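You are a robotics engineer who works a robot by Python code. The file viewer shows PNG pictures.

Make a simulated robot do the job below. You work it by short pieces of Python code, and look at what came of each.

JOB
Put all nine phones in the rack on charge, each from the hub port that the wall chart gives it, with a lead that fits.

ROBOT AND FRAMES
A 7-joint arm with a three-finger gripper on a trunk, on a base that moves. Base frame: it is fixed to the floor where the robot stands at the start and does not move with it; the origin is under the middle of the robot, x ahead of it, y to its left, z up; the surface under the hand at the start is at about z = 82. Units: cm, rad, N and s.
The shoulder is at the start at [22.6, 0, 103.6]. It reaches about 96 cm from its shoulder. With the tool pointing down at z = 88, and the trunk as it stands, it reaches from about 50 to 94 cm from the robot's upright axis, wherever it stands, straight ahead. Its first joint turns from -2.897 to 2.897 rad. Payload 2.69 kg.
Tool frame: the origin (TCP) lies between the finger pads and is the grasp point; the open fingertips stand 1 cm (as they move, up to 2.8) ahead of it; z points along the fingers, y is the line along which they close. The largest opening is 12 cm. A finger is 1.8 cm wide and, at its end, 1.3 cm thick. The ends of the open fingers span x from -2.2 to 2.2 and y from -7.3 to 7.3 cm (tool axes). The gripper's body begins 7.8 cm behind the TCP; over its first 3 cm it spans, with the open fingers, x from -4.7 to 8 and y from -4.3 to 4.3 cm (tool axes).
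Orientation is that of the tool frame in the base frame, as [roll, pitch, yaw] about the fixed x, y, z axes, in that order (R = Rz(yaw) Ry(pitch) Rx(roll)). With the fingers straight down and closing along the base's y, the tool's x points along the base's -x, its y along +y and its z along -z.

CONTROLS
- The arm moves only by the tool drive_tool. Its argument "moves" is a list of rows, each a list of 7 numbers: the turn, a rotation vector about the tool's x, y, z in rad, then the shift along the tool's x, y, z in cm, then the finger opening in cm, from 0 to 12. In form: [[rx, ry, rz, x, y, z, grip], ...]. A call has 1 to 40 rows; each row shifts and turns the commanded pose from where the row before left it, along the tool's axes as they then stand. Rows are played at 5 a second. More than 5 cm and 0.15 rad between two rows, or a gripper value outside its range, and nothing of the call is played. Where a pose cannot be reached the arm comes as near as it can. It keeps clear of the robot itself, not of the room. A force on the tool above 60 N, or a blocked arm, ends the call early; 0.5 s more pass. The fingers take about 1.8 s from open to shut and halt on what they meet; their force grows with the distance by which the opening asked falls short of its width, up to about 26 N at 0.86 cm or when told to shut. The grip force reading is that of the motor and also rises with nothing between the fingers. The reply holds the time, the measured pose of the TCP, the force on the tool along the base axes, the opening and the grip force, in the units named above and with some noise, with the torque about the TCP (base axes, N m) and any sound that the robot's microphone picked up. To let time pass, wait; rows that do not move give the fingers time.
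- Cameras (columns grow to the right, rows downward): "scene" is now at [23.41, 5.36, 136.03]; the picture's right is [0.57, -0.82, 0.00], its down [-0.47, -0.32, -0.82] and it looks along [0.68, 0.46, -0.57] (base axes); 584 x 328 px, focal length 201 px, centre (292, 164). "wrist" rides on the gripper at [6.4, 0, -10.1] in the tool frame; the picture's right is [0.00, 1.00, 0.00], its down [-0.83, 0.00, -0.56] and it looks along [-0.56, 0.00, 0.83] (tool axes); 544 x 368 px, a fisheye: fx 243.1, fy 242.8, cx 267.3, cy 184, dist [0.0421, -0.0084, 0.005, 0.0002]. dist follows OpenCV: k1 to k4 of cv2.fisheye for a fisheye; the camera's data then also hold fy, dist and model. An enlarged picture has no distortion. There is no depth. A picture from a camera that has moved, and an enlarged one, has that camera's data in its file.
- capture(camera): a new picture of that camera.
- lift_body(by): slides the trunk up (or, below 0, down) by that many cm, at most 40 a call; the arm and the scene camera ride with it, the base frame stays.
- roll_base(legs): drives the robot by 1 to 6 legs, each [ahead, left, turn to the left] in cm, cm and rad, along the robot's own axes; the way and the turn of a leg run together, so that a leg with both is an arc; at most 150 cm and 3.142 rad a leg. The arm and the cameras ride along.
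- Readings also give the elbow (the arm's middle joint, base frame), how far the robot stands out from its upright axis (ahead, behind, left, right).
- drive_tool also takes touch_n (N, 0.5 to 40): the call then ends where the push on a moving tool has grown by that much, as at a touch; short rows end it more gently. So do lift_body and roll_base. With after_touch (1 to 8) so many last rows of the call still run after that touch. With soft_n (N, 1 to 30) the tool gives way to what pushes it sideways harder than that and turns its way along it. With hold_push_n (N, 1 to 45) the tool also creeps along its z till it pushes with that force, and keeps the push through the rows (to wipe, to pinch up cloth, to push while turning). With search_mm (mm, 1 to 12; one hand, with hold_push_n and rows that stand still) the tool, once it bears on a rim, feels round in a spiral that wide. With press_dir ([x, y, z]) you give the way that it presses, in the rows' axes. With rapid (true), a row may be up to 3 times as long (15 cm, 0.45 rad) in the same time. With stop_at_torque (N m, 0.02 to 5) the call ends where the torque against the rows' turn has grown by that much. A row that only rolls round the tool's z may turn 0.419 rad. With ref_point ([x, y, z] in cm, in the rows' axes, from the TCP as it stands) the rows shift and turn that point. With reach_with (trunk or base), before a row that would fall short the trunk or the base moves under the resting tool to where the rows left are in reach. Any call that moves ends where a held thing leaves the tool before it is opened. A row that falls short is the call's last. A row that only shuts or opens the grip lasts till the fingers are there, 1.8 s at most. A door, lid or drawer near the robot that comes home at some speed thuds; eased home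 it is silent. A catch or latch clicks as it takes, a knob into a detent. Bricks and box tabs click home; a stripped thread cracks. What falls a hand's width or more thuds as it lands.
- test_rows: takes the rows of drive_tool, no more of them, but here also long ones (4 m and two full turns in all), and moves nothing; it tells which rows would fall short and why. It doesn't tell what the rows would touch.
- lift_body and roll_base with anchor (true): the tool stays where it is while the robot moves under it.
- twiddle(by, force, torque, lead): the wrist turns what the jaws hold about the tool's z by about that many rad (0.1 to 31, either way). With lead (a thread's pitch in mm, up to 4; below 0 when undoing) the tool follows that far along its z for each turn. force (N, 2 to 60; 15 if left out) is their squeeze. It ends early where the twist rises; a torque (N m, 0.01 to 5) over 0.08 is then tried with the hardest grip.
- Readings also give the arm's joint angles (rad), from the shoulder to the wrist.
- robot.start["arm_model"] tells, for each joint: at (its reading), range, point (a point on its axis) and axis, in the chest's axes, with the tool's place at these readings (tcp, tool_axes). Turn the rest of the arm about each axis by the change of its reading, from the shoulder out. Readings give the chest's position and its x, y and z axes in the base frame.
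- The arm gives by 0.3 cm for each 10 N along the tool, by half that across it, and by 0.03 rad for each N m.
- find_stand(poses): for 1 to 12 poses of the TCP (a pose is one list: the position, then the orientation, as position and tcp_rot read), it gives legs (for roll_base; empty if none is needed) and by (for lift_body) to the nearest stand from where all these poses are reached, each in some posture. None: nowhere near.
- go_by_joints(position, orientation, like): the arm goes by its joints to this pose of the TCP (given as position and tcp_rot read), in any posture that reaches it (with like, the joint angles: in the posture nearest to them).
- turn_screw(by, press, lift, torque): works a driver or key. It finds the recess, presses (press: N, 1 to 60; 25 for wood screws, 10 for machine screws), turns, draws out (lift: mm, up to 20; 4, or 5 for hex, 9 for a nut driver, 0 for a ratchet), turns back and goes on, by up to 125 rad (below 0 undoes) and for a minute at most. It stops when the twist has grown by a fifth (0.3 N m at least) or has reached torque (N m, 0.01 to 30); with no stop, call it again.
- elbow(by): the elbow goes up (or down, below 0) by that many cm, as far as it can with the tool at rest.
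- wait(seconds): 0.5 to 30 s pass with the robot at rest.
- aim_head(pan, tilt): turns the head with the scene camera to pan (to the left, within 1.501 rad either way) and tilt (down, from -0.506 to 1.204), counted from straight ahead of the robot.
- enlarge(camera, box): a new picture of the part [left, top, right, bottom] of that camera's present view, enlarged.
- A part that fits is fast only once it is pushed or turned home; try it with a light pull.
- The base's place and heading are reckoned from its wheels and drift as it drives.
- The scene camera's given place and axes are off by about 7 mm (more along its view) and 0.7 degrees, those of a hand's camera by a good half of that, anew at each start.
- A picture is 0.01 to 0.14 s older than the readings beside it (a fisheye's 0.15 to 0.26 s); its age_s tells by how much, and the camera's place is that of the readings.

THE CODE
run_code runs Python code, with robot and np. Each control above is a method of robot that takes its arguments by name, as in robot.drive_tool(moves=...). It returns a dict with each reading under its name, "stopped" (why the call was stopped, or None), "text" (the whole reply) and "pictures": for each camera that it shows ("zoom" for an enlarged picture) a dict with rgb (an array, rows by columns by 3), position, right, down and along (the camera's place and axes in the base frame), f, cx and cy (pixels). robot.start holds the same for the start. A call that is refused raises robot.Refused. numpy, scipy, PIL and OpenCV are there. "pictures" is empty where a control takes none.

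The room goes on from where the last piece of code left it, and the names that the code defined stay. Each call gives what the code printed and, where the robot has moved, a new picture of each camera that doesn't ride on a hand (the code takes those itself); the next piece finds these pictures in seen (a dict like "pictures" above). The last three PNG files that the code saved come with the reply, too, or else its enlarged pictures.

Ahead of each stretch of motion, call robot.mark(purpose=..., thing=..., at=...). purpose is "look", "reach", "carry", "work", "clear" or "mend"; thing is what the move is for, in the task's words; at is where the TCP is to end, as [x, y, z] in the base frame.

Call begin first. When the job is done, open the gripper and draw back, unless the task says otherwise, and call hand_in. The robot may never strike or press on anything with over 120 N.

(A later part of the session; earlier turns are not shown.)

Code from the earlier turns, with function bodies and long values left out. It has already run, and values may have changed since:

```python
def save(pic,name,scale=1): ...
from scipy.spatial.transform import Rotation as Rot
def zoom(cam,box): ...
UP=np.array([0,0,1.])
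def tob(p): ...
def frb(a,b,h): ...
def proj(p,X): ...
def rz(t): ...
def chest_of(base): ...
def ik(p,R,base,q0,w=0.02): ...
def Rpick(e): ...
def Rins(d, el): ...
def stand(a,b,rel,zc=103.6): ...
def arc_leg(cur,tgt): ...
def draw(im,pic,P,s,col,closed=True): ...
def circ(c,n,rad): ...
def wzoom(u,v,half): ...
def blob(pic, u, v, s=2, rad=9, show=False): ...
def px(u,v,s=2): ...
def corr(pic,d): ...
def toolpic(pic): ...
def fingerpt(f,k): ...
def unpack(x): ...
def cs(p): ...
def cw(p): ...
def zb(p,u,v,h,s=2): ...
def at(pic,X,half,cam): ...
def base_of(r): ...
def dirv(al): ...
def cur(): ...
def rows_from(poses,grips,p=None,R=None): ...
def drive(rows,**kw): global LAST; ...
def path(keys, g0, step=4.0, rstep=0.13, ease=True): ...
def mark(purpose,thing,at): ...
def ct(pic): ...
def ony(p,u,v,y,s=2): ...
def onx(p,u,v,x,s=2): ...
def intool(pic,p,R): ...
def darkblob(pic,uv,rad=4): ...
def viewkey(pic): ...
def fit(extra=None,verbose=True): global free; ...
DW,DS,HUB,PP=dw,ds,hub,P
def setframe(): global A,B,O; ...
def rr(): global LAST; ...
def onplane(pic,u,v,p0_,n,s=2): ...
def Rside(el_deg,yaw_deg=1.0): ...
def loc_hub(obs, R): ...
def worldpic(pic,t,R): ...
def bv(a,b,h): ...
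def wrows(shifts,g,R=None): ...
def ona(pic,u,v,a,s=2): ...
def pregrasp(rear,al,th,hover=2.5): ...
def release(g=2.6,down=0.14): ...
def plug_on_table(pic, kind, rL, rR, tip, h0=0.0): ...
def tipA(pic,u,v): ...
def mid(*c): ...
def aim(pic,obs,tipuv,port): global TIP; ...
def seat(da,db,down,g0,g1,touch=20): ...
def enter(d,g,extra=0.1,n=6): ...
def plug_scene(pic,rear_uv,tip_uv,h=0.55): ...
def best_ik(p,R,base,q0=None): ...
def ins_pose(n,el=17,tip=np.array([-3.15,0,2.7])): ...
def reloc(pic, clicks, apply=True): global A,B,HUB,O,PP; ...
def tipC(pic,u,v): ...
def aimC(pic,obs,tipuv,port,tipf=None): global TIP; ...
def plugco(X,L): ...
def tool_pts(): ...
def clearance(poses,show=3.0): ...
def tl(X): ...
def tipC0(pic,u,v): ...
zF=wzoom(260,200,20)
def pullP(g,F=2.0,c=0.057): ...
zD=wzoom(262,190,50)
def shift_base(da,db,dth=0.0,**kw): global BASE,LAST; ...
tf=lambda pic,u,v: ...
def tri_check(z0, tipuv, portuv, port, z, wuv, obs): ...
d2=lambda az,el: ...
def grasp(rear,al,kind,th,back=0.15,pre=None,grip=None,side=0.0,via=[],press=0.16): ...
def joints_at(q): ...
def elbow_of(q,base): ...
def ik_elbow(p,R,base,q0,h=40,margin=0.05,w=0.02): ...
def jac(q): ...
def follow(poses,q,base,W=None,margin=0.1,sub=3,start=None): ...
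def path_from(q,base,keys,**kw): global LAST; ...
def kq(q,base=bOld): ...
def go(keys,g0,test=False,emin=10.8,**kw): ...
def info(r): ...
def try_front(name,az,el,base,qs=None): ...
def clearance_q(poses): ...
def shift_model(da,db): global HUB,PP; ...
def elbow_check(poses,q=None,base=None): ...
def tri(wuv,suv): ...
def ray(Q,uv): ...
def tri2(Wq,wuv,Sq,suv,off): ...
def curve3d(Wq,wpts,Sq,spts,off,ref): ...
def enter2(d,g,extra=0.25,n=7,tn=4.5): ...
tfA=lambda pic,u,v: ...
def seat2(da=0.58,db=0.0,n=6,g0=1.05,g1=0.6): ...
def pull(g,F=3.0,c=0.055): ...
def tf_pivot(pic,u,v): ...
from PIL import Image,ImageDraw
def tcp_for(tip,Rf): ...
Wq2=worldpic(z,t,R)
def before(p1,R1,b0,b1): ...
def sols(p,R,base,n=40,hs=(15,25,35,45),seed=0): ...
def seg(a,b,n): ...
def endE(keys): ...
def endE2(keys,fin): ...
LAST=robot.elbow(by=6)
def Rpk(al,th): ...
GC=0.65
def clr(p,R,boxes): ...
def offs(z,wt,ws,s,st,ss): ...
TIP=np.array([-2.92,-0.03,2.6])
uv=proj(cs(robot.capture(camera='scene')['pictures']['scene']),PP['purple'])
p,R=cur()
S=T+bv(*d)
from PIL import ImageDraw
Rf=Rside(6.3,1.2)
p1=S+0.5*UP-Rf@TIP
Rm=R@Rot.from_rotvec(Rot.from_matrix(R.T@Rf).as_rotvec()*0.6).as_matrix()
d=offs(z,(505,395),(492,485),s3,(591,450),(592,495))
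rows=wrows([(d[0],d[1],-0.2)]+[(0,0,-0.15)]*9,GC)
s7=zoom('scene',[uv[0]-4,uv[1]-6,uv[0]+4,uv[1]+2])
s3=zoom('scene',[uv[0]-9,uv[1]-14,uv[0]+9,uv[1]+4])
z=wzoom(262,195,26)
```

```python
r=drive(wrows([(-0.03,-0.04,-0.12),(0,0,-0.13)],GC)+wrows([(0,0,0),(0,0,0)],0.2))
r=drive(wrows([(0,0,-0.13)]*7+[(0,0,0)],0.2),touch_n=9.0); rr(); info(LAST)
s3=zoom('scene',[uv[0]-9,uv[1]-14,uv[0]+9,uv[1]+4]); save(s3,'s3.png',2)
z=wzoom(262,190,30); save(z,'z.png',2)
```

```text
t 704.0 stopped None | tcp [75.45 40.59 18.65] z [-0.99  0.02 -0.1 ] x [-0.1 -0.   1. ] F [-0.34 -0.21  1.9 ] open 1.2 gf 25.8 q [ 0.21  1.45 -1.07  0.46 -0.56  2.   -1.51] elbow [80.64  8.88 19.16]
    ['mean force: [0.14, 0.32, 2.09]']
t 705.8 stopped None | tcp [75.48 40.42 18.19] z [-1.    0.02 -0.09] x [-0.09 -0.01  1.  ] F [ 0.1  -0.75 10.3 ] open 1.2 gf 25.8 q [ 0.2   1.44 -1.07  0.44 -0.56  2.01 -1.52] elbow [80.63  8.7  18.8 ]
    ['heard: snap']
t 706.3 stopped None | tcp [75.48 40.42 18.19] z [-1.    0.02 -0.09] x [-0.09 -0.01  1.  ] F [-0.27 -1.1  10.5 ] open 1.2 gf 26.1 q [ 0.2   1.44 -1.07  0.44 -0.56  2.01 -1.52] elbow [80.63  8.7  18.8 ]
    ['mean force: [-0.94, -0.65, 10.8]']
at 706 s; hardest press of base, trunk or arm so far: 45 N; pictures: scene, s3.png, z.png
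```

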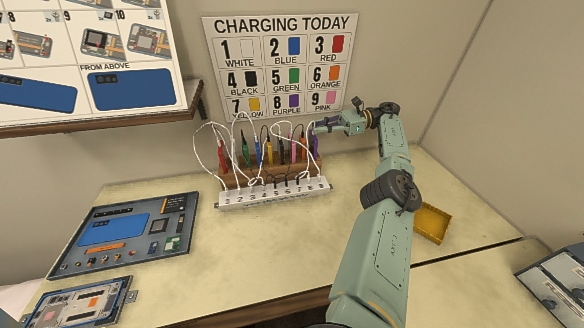

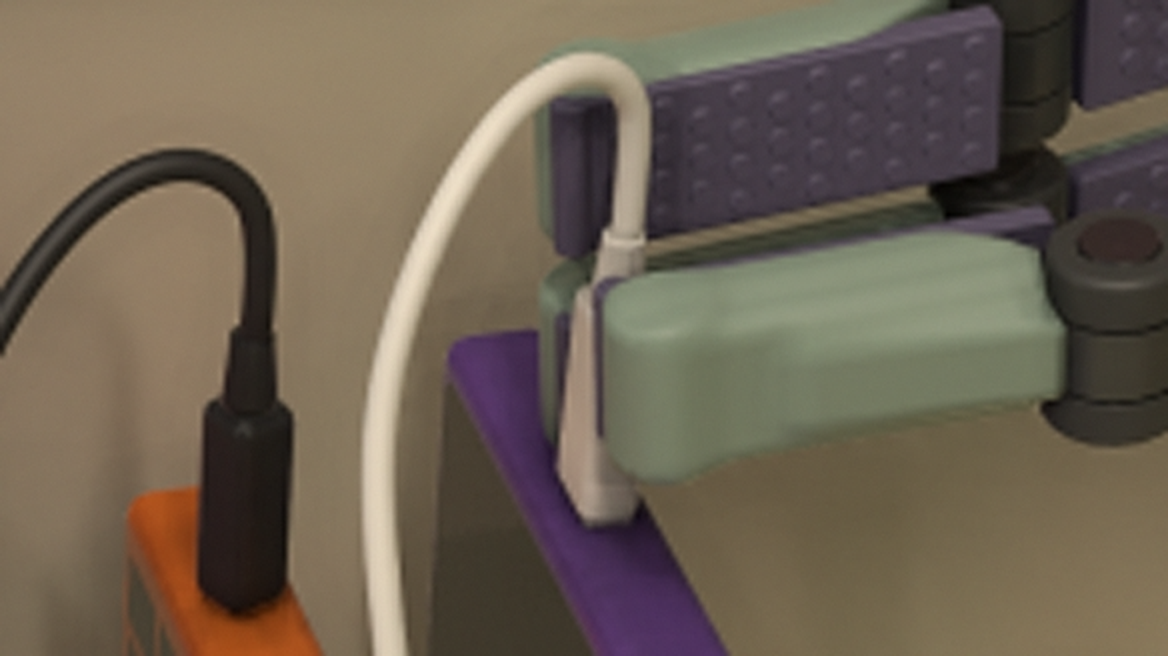

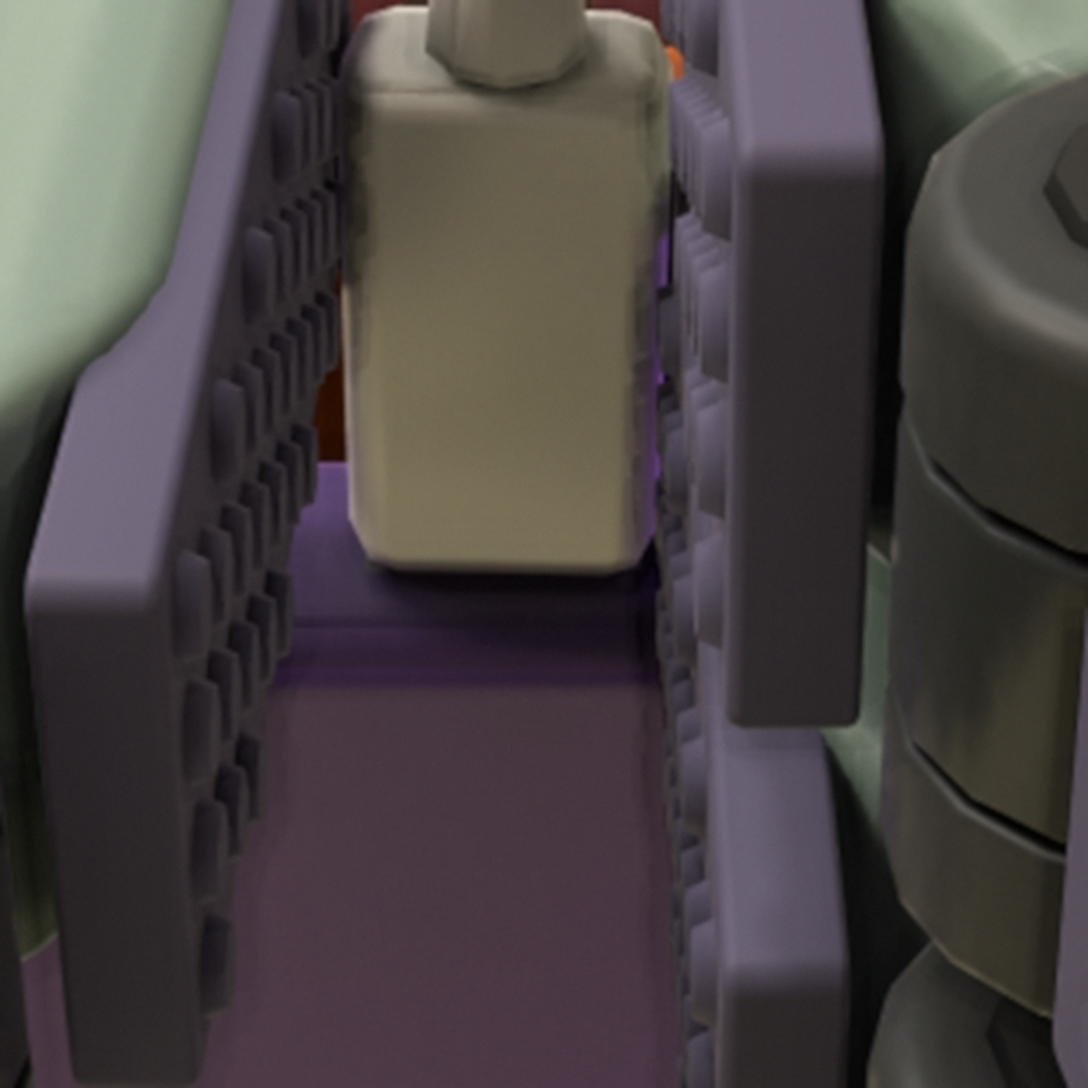

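```python
r=pullP(0.2,F=1.6); rr(); info(LAST)
s3=zoom('scene',[uv[0]-9,uv[1]-14,uv[0]+9,uv[1]+4]); save(s3,'s3.png',2)
z=wzoom(262,190,30); save(z,'z.png',2)
p,R=cur()
keysB=[(p+bv(1.4,-0.15,0.6),Rside(8,6),2.4),(p+bv(4.0,-2.5,2.0),Rside(14,18),3.0),(frb(81,27,23),d2(135,35),4.0)]
rows=go(keysB,2.4,test=True,step=3.0,rstep=0.1)
```

```text
t 707.4 stopped None | tcp [75.51 40.52 18.23] z [-0.99  0.02 -0.1 ] x [-0.1   0.    0.99] F [-0.12  0.39 -1.7 ] open 1.2 gf 26.3 q [ 0.2   1.45 -1.08  0.45 -0.57  2.   -1.51] elbow [80.43  8.8  18.94]
    ['mean force: [0.22, -0.24, -1.78]']
t 707.9 stopped None | tcp [75.5  40.51 18.25] z [-0.99  0.02 -0.1 ] x [-0.1   0.    0.99] F [-0.79  0.34 -2.1 ] open 1.2 gf 26.3 q [ 0.2   1.45 -1.08  0.45 -0.57  2.   -1.51] elbow [80.43  8.8  18.94]
    ['mean force: [-0.07, 0.11, -2.07]']
clearance {'wall': (2.7, 0), 'phones': (0.2, 0)} of 12
 elbow min h 17.4 (row 3) max a 92 end [ 91.8  -20.18  23.25] q [ 1.1   1.58 -1.19  1.74 -0.84  1.22 -0.76] min limit gap [1.76 0.58 1.37 0.49 2.02 0.06 1.51] err 0.01
 elbow min h 17.4 (row 3) max a 92 end [ 91.8  -20.18  23.25] q [ 1.1   1.58 -1.19  1.74 -0.84  1.22 -0.76] min limit gap [1.76 0.58 1.37 0.49 2.02 0.06 1.51] err 0.01
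12 rows; test: every row is in reach
at 708 s; hardest press of base, trunk or arm so far: 45 N; pictures: scene, s3.png, z.png
```

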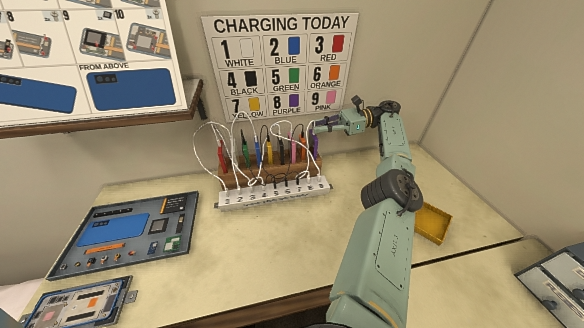

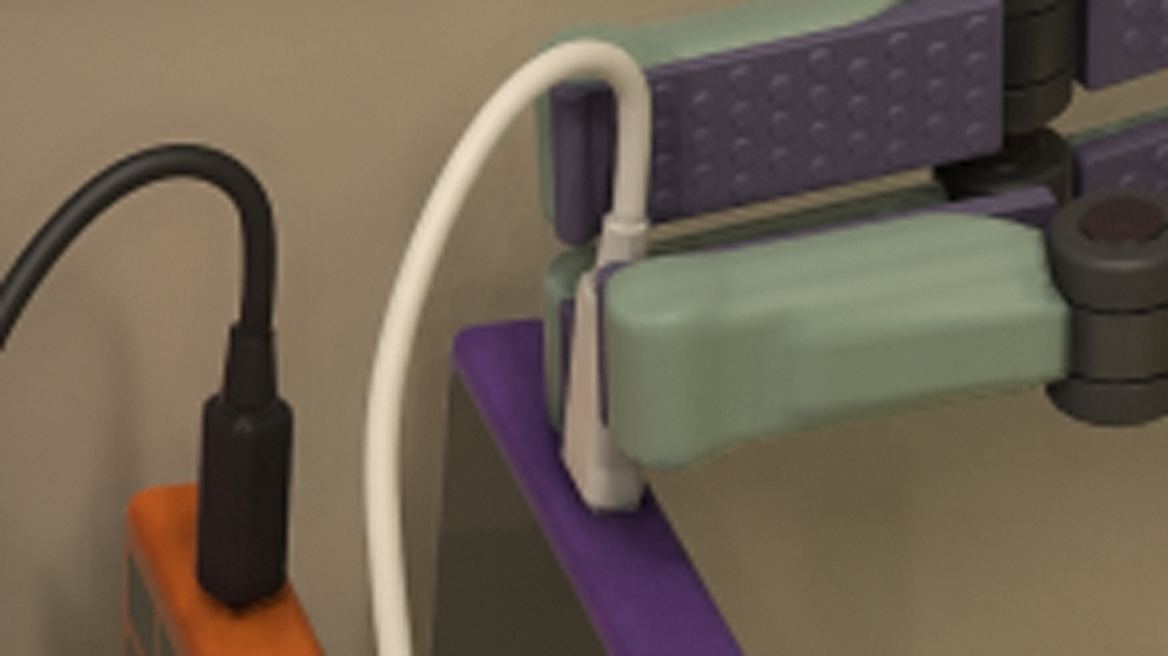

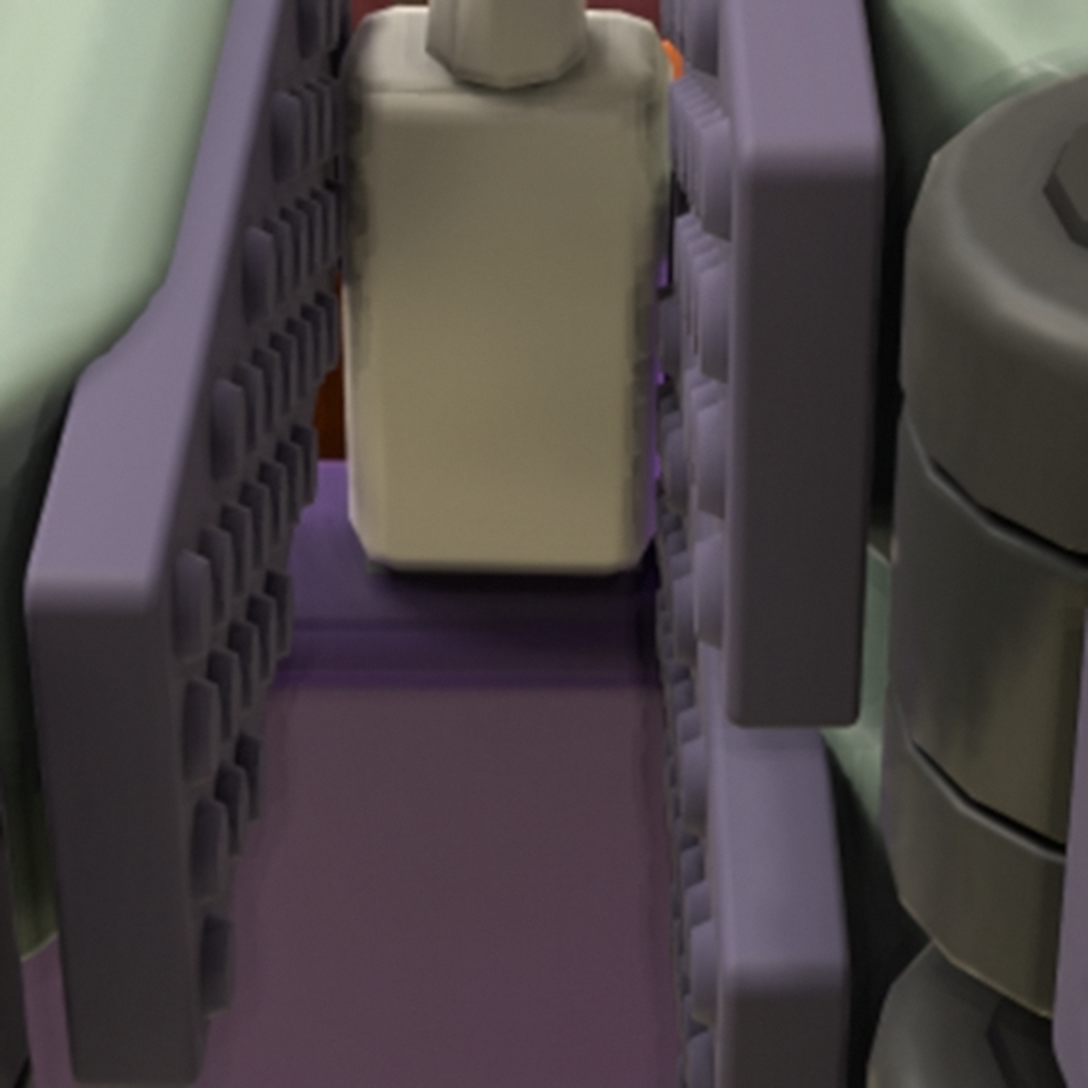

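```python
mark('clear','the plug just seated in the purple phone',frb(81,27,23))
r=drive(wrows([(0,0,-0.15)],0.2)+wrows([(0,0,0)],2.4))
p,R=cur()
keysB=[(p+bv(1.4,-0.15,0.6),Rside(8,6),2.4),(p+bv(4.0,-2.5,2.0),Rside(14,18),3.0),(frb(83,25,24),d2(140,28),7.0)]
r=go(keysB,2.4,step=3.0,rstep=0.1); rr()
s1=zoom('scene',[190,105,340,215]); save(s1,'s1.png',2)
s2=zoom('scene',[210,120,275,170]); save(s2,'s2.png',2)
s3=zoom('scene',[260,115,325,165]); save(s3,'s3.png',2)
```

```text
t 708.6 stopped None | tcp [75.62 40.62 18.17] z [-0.99  0.02 -0.1 ] x [-0.1  -0.    0.99] F [0.93 0.21 0.7 ] open 2.4 gf 0.0 q [ 0.2   1.45 -1.08  0.45 -0.57  2.   -1.52] elbow [80.43  8.8  18.94]
clearance {'wall': (2.6, 0), 'phones': (0.2, 0)} of 11
 elbow min h 17.3 (row 3) max a 92 end [ 91.77 -20.3   19.66] q [ 1.1   1.47 -1.13  1.67 -0.77  1.33 -0.88] min limit gap [1.76 0.69 1.43 0.47 2.09 0.05 1.5 ] err 0.01
 elbow min h 17.3 (row 3) max a 92 end [ 91.77 -20.3   19.66] q [ 1.1   1.47 -1.13  1.67 -0.77  1.33 -0.88] min limit gap [1.76 0.69 1.43 0.47 2.09 0.05 1.5 ] err 0.01
11 rows; test: every row is in reach
t 711.8 stopped None | tcp [82.83 24.86 23.94] z [-0.68  0.57 -0.47] x [-0.35  0.3   0.89] F [ 0.   -0.58 -0.1 ] open 6.97 gf 0.0 q [ 1.1   1.45 -1.11  1.68 -0.8   1.34 -0.86] elbow [ 91.73 -20.11  18.72]
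at 712 s; hardest press of base, trunk or arm so far: 45 N; pictures: scene, s1.png, s2.png, s3.png
```

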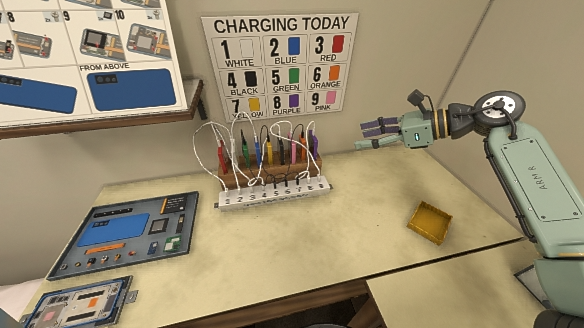

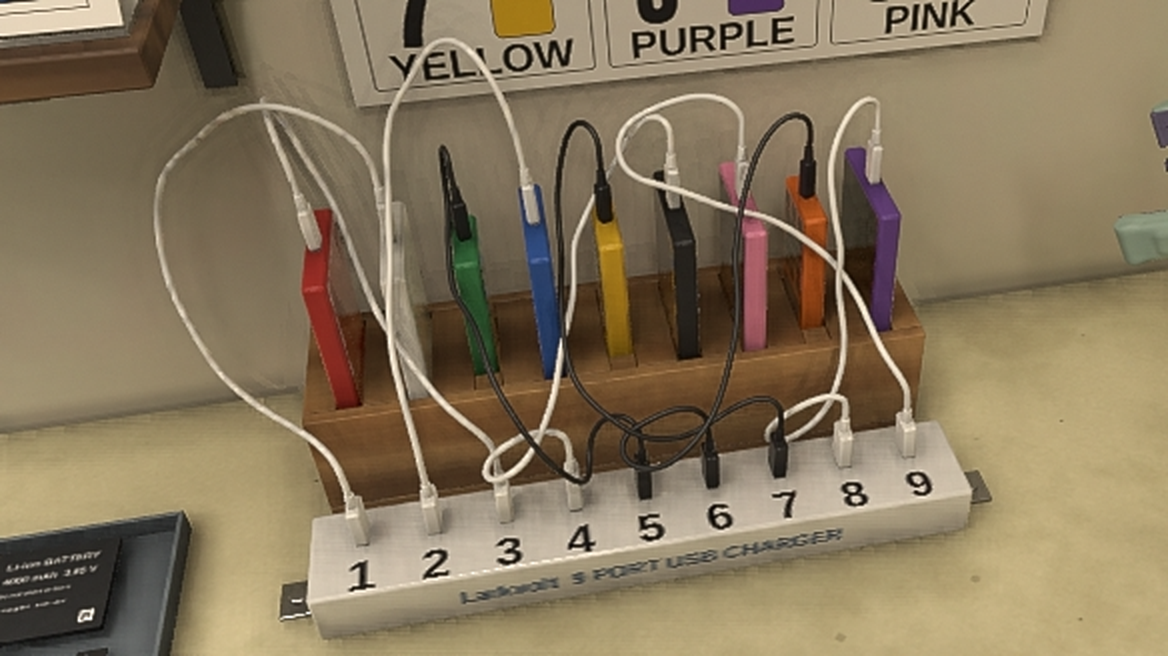

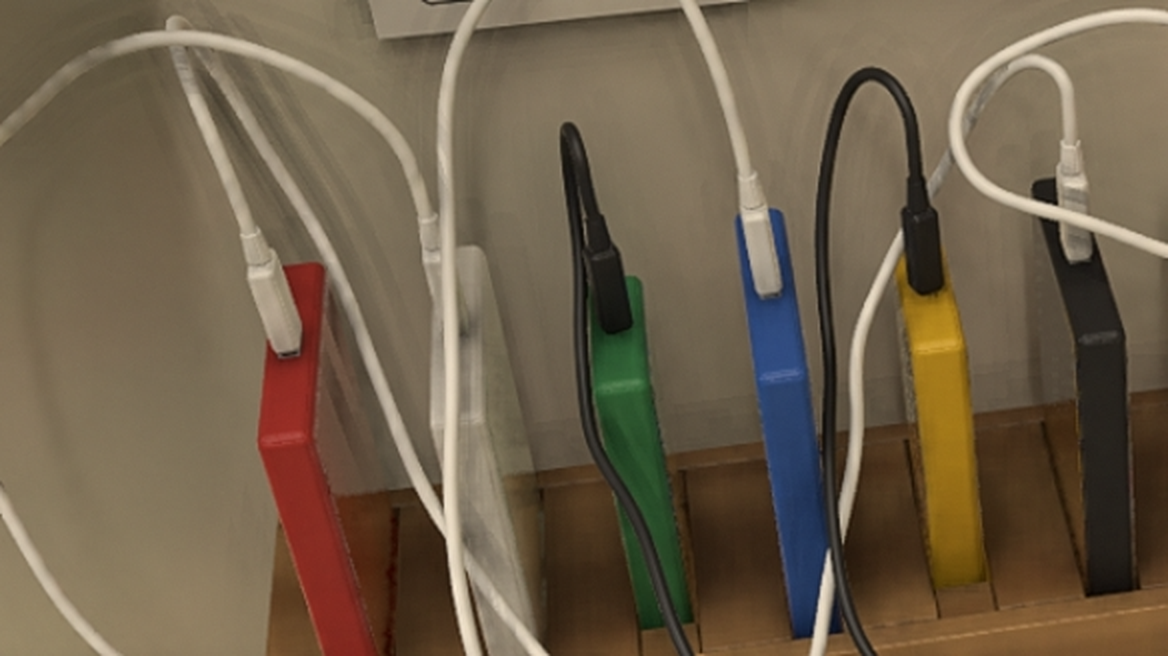

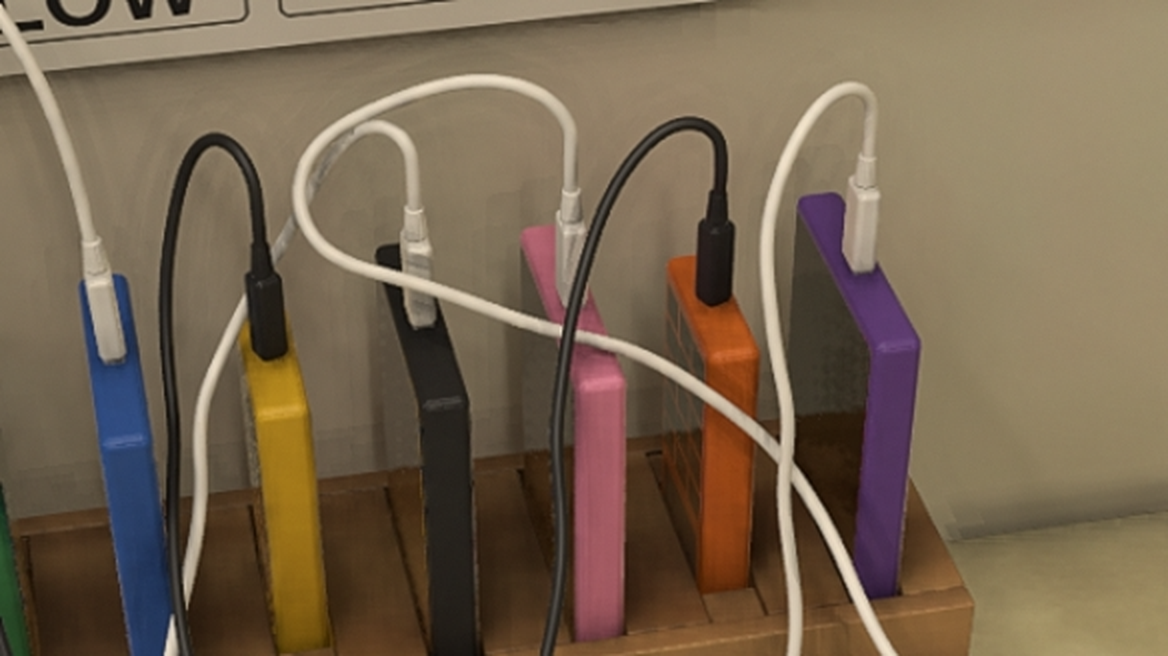

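```python
sc=cs(robot.capture(camera='scene')['pictures']['scene'])
def tile(names,fn,up=1.2):
    ims=[]
    for n in names:
        u=proj(sc,PP[n]+up*UP); zz=zoom('scene',[u[0]-8,u[1]-8,u[0]+8,u[1]+8]); a=zz['rgb']; H,W_=a.shape[:2]
        im=Image.fromarray(a[H//2-100:H//2+100,W_//2-70:W_//2+70]).resize((336,480),Image.LANCZOS); ImageDraw.Draw(im).text((4,4),n,fill=(255,255,0)); ims.append(im)
    out=Image.new('RGB',(336*5,480*2))
    for i,im in enumerate(ims): out.paste(im,(336*(i%5),480*(i//5)))
    out.save(fn)
tile(['red','white','green','blue','yellow','black','pink','orange','purple'],'ph.png')
tile(['h%d'%i for i in range(1,10)],'hub.png')
w=robot.capture(camera='wrist')['pictures']['wrist']; save(w,'w.png',2)
```

```text
at 712 s; hardest press of base, trunk or arm so far: 45 N; pictures: ph.png, hub.png, w.png
```

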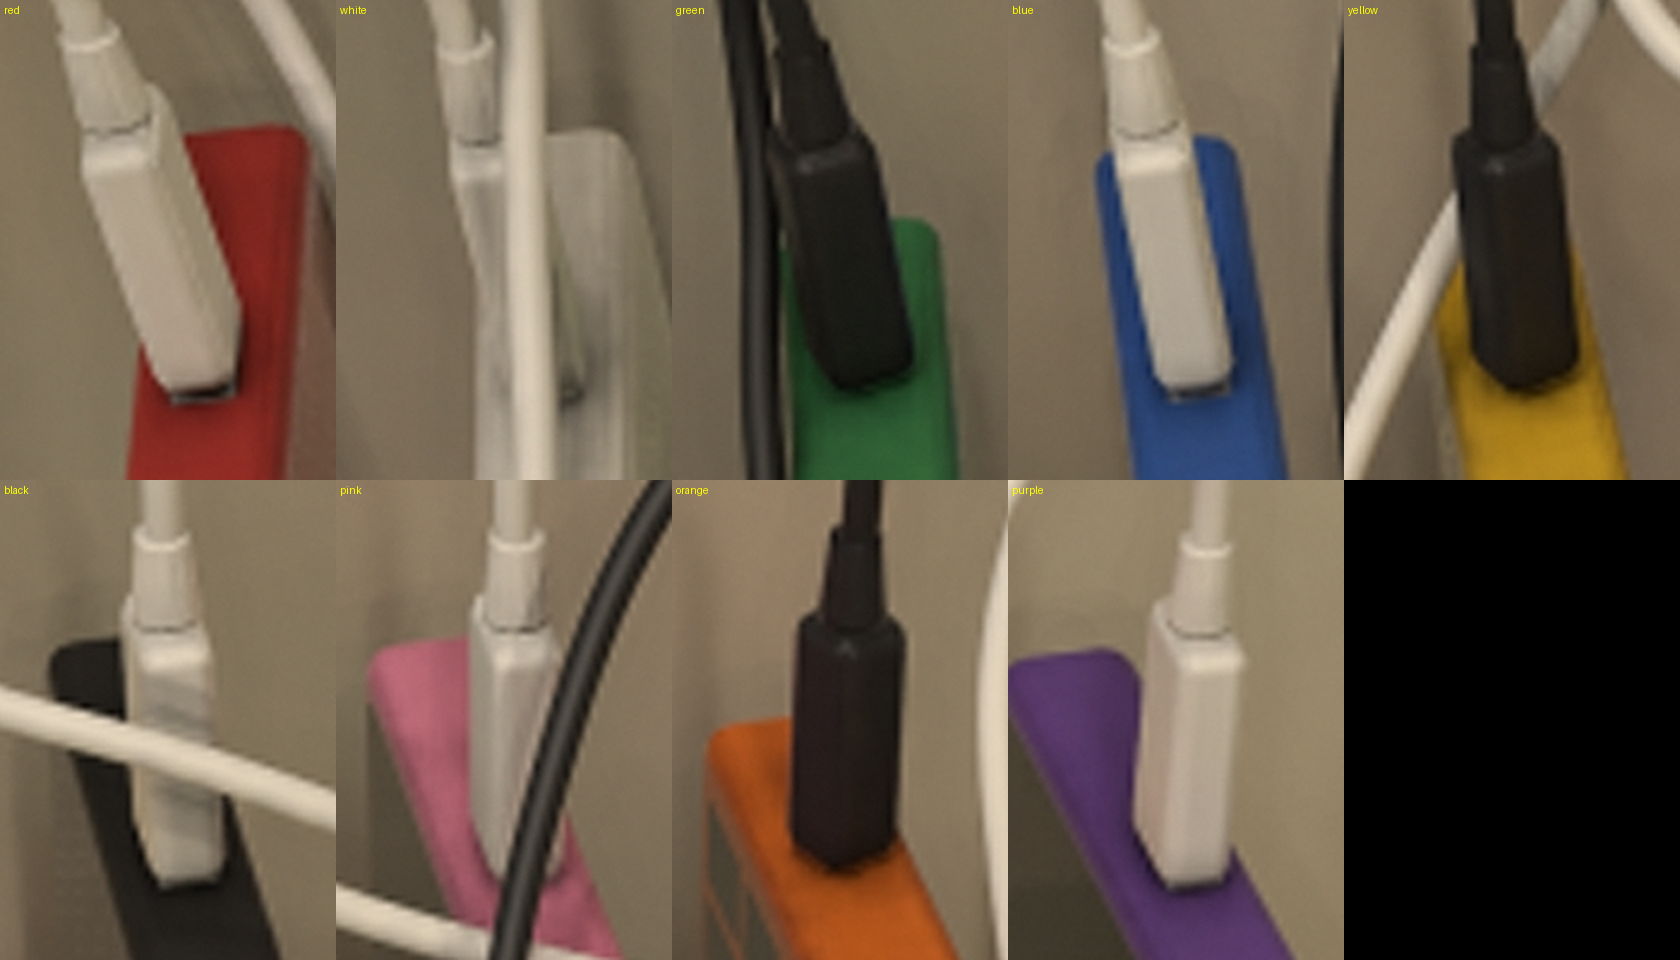

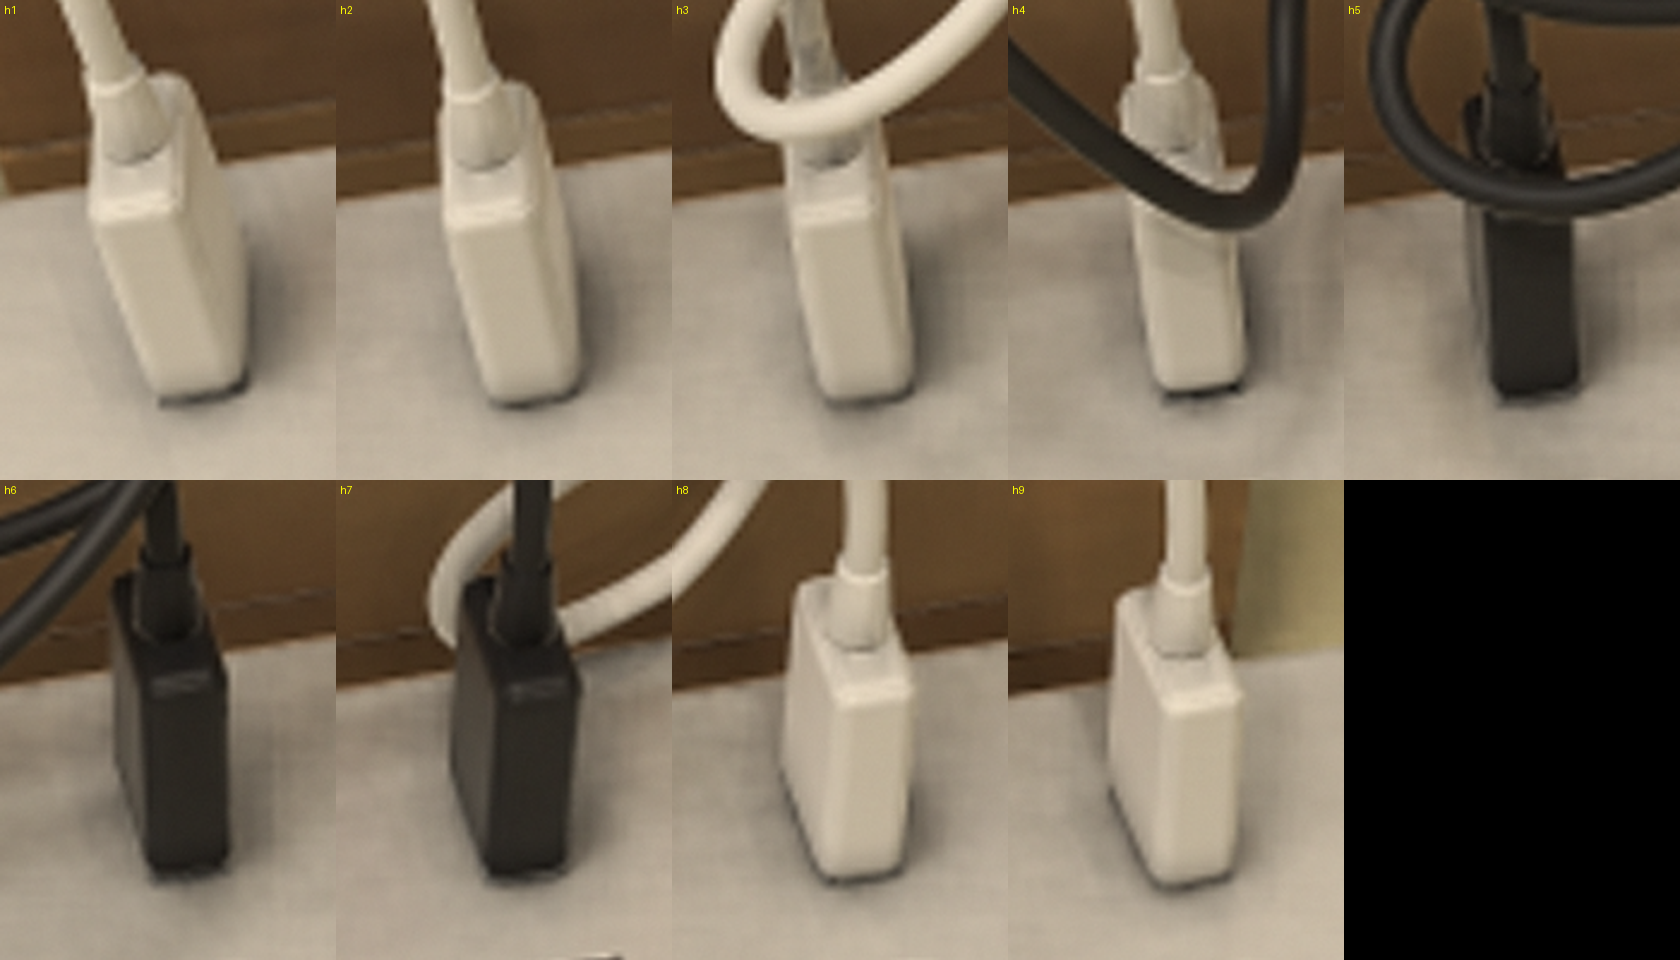

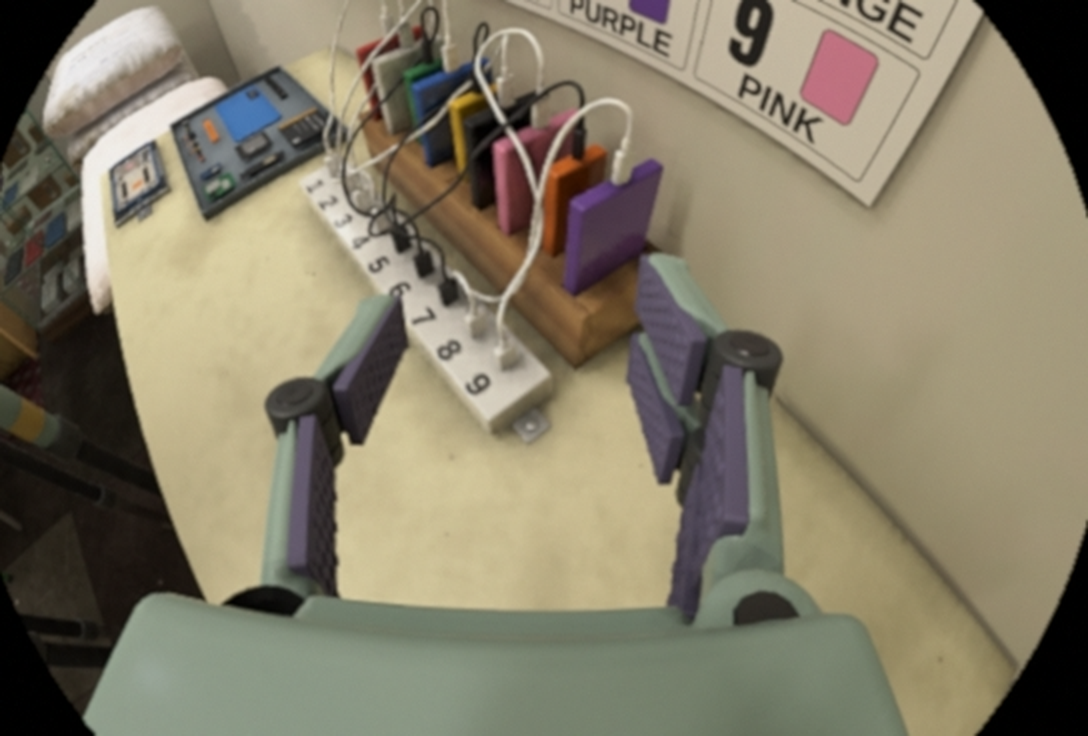

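```python
p,R=cur(); Ww=worldpic(w,p,R); print('cam',tob(Ww['position']))
import cv2
def fish(X):
    d_=X-np.array(w['position']); c=np.array([d_@w['right'],d_@w['down'],d_@w['along']])
    K=np.array([[w['f'],0,w['cx']],[0,w['fy'],w['cy']],[0,0,1]])
    return cv2.fisheye.projectPoints(c.reshape(1,1,3),np.zeros(3),np.zeros(3),K,np.array(w['dist'],float))[0].ravel()
for n in ['red','white','blue','black','pink','purple']: print(n,fish(PP[n]))
u=fish(PP['white']+0.5*UP); za=wzoom(u[0],u[1],14); save(za,'za.png',2)
u=fish(PP['blue']+0.5*UP); zb_=wzoom(u[0],u[1],14); save(zb_,'zb.png',2)
u=fish(PP['pink']+0.5*UP); zc=wzoom(u[0]+5,u[1]+5,45); save(zc,'zc.png',2)
```

```text
cam [87.67 21.49 34.87]
red [195.33  16.74]
white [204.66  21.62]
blue [227.04  33.56]
black [255.77  50.1 ]
pink [273.02  60.56]
purple [313.82  87.33]
at 712 s; hardest press of base, trunk or arm so far: 45 N; pictures: za.png, zb.png, zc.png
```

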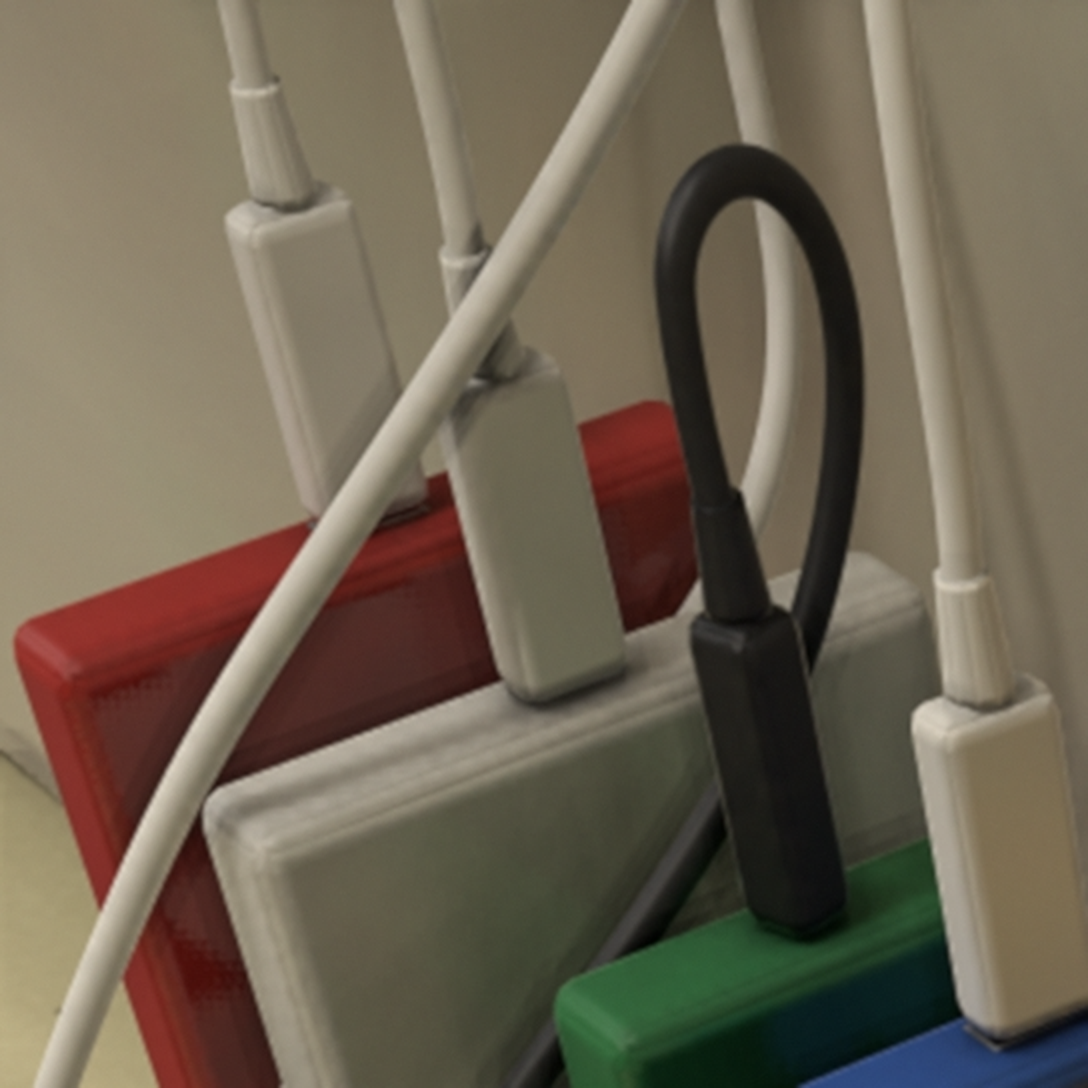

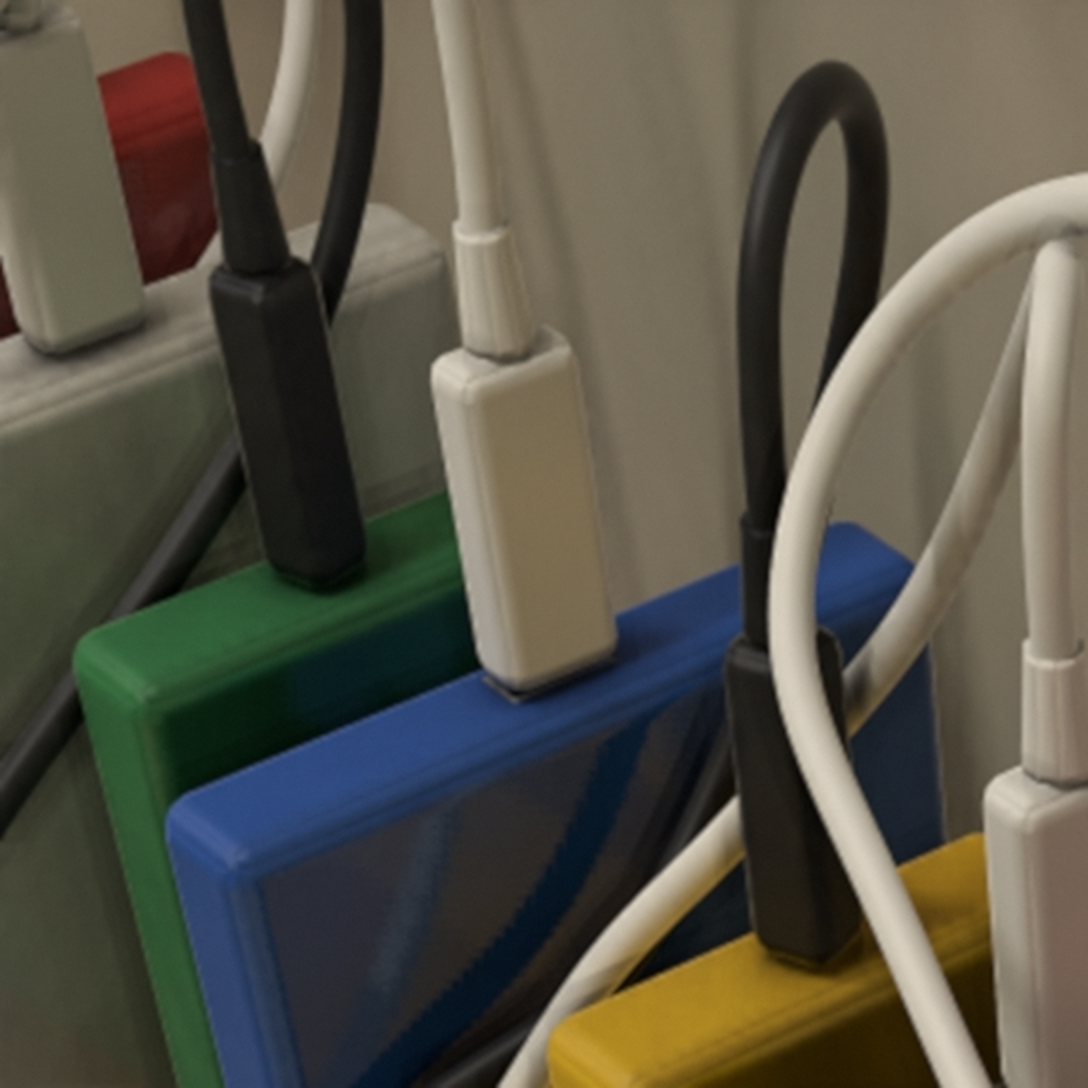

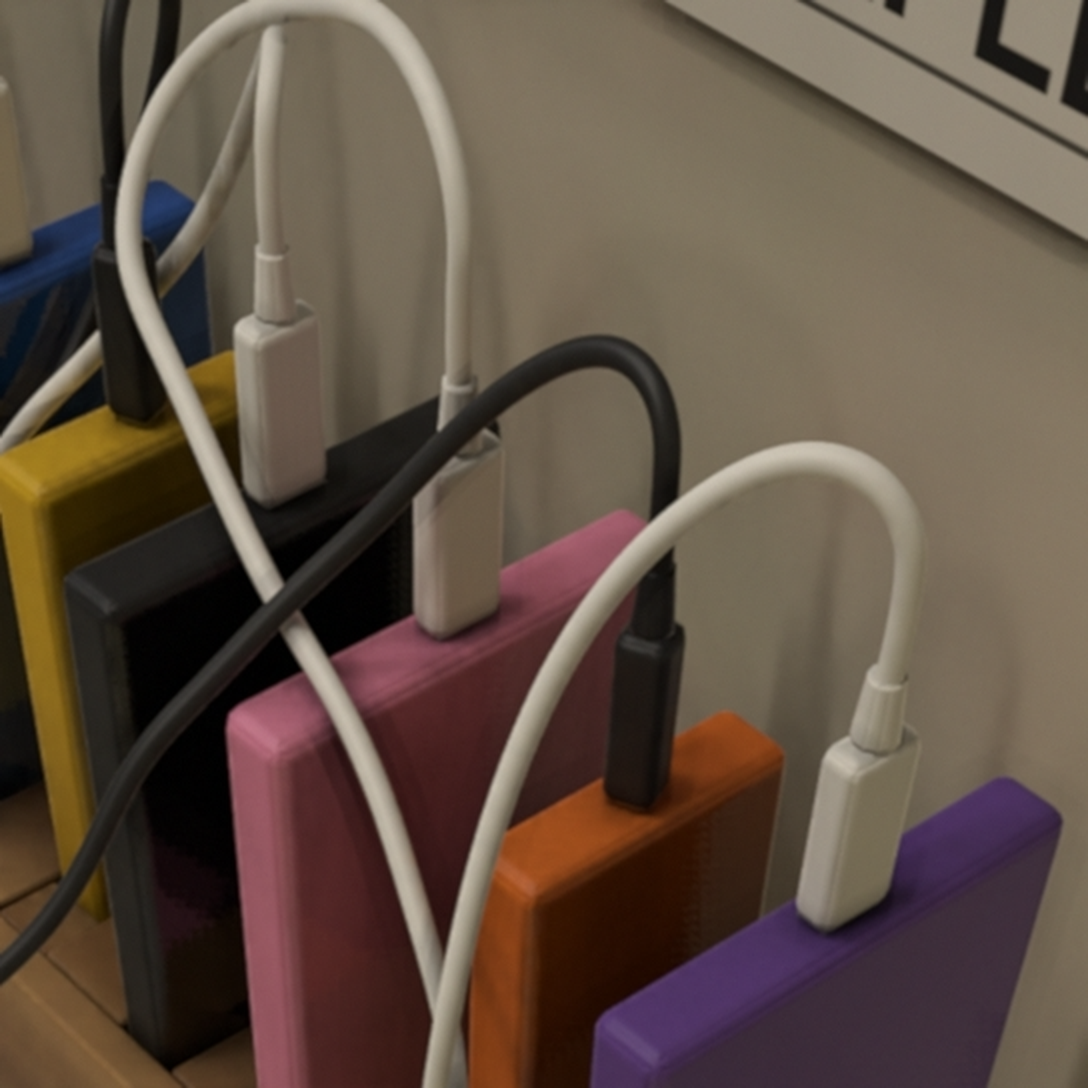

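```python
import os,glob,time
for f in sorted(glob.glob('*.png'),key=os.path.getmtime)[-45:]: print(f,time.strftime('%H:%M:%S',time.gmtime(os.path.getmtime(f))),Image.open(f).size)
G=dict(globals())
for k,v in G.items():
    if isinstance(v,dict) and 'rgb' in v and 'f' in v:
        try:
            H,W_=v['rgb'].shape[:2]; out=[]
            for n in ('red','blue'):
                u=proj(v,PP[n]); dd=(PP[n]-np.array(v['position']))@np.array(v['along'])
                if dd>0 and 0<u[0]<W_ and 0<u[1]<H: out.append((n,np.round(u),round(v['f']/dd,1)))
            if out: print(k,(W_,H),tob(np.array(v['position'])),out)
        except Exception as ex: pass
```

```text
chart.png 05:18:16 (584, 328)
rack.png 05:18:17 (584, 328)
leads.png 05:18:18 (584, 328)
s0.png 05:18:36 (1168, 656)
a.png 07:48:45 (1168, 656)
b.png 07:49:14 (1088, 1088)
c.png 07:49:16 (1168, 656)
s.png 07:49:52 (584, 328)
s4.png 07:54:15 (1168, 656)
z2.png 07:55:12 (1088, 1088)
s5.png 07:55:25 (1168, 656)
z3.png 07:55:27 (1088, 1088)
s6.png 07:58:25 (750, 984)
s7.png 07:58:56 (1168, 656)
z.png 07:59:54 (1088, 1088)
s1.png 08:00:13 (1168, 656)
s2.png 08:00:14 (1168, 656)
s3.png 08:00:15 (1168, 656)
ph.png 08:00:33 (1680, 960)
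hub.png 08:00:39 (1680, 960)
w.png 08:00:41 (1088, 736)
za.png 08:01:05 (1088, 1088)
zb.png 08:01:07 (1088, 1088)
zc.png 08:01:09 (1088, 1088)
p0 (584, 328) [ 39.99 -45.54  53.92] [('red', array([216., 131.]), np.float64(2.3)), ('blue', array([242., 126.]), np.float64(2.2))]
zc (544, 544) [87.39 21.11 34.47] [('blue', array([  2., 119.]), np.float64(32.3))]
zt (584, 328) [ 53.55 -14.09  53.15] [('red', array([  4., 151.]), np.float64(11.6)), ('blue', array([136., 134.]), np.float64(11.3))]
s (584, 328) [ 53.55 -14.09  53.15] [('red', array([221., 146.]), np.float64(3.2)), ('blue', array([257., 142.]), np.float64(3.1))]
p2 (584, 328) [ 50.07 -12.36  52.9 ] [('red', array([249., 144.]), np.float64(3.2)), ('blue', array([284., 142.]), np.float64(3.1))]
w2 (544, 368) [72.31  0.94 35.24] [('red', array([531., 211.]), np.float64(9.1)), ('blue', array([484., 241.]), np.float64(8.2))]
Pq (584, 328) [ 50.27 -12.03  52.65] [('red', array([ 62., 127.]), np.float64(16.0)), ('blue', array([242., 115.]), np.float64(15.7))]
c2 (584, 328) [ 50.27 -12.03  52.65] [('red', array([248., 145.]), np.float64(3.2)), ('blue', array([284., 142.]), np.float64(3.1))]
w (544, 368) [87.39 21.11 34.47] [('red', array([195.,  17.]), np.float64(6.3)), ('blue', array([227.,  34.]), np.float64(7.1))]
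zD (544, 544) [56.37 40.7  28.54] [('red', array([274.,  83.]), np.float64(69.7))]
S_ (584, 328) [ 46.92 -20.28  53.16] [('red', array([259., 131.]), np.float64(2.9)), ('blue', array([291., 129.]), np.float64(2.8))]
zF (544, 544) [55.28 40.58 28.96] [('red', array([296.,  13.]), np.float64(112.5))]
S0 (584, 328) [ 40.29 -45.25  53.71] [('red', array([215., 131.]), np.float64(2.3)), ('blue', array([241., 126.]), np.float64(2.2))]
zh (584, 328) [ 53.55 -14.09  53.15] [('red', array([ 81., 132.]), np.float64(9.1)), ('blue', array([184., 119.]), np.float64(8.8))]
s1 (584, 328) [ 53.56 -14.09  53.07] [('red', array([160., 123.]), np.float64(9.5)), ('blue', array([269., 109.]), np.float64(9.3))]
Wq2 (544, 544) [64.42 26.62 29.46] [('blue', array([117., 156.]), np.float64(41.5))]
Wf (544, 368) [69.5  23.87 19.93] [('blue', array([63.,  7.]), np.float64(22.0))]
s2 (584, 328) [ 53.56 -14.09  53.07] [('red', array([150., 171.]), np.float64(21.0)), ('blue', array([388., 142.]), np.float64(20.4))]
s3 (584, 328) [ 53.56 -14.09  53.07] [('blue', array([ 60., 175.]), np.float64(20.4))]
sc (584, 328) [ 53.78 -13.78  52.82] [('red', array([220., 146.]), np.float64(3.2)), ('blue', array([257., 142.]), np.float64(3.1))]
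Ww (544, 368) [87.67 21.49 34.87] [('red', array([194.,  19.]), np.float64(6.2)), ('blue', array([225.,  36.]), np.float64(7.0))]
za (544, 544) [87.39 21.11 34.47] [('red', array([183., 238.]), np.float64(52.6)), ('blue', array([523., 488.]), np.float64(58.9))]
zb_ (544, 544) [87.39 21.11 34.47] [('blue', array([282., 314.]), np.float64(58.9))]
at 712 s; hardest press of base, trunk or arm so far: 45 N; pictures: none, as the robot has not moved
```

```python
save(zD,'o1.png',2); save(zF,'o2.png',2); save(Wq2,'o3.png',2)
```

```text
at 712 s; hardest press of base, trunk or arm so far: 45 N; pictures: o1.png, o2.png, o3.png
```

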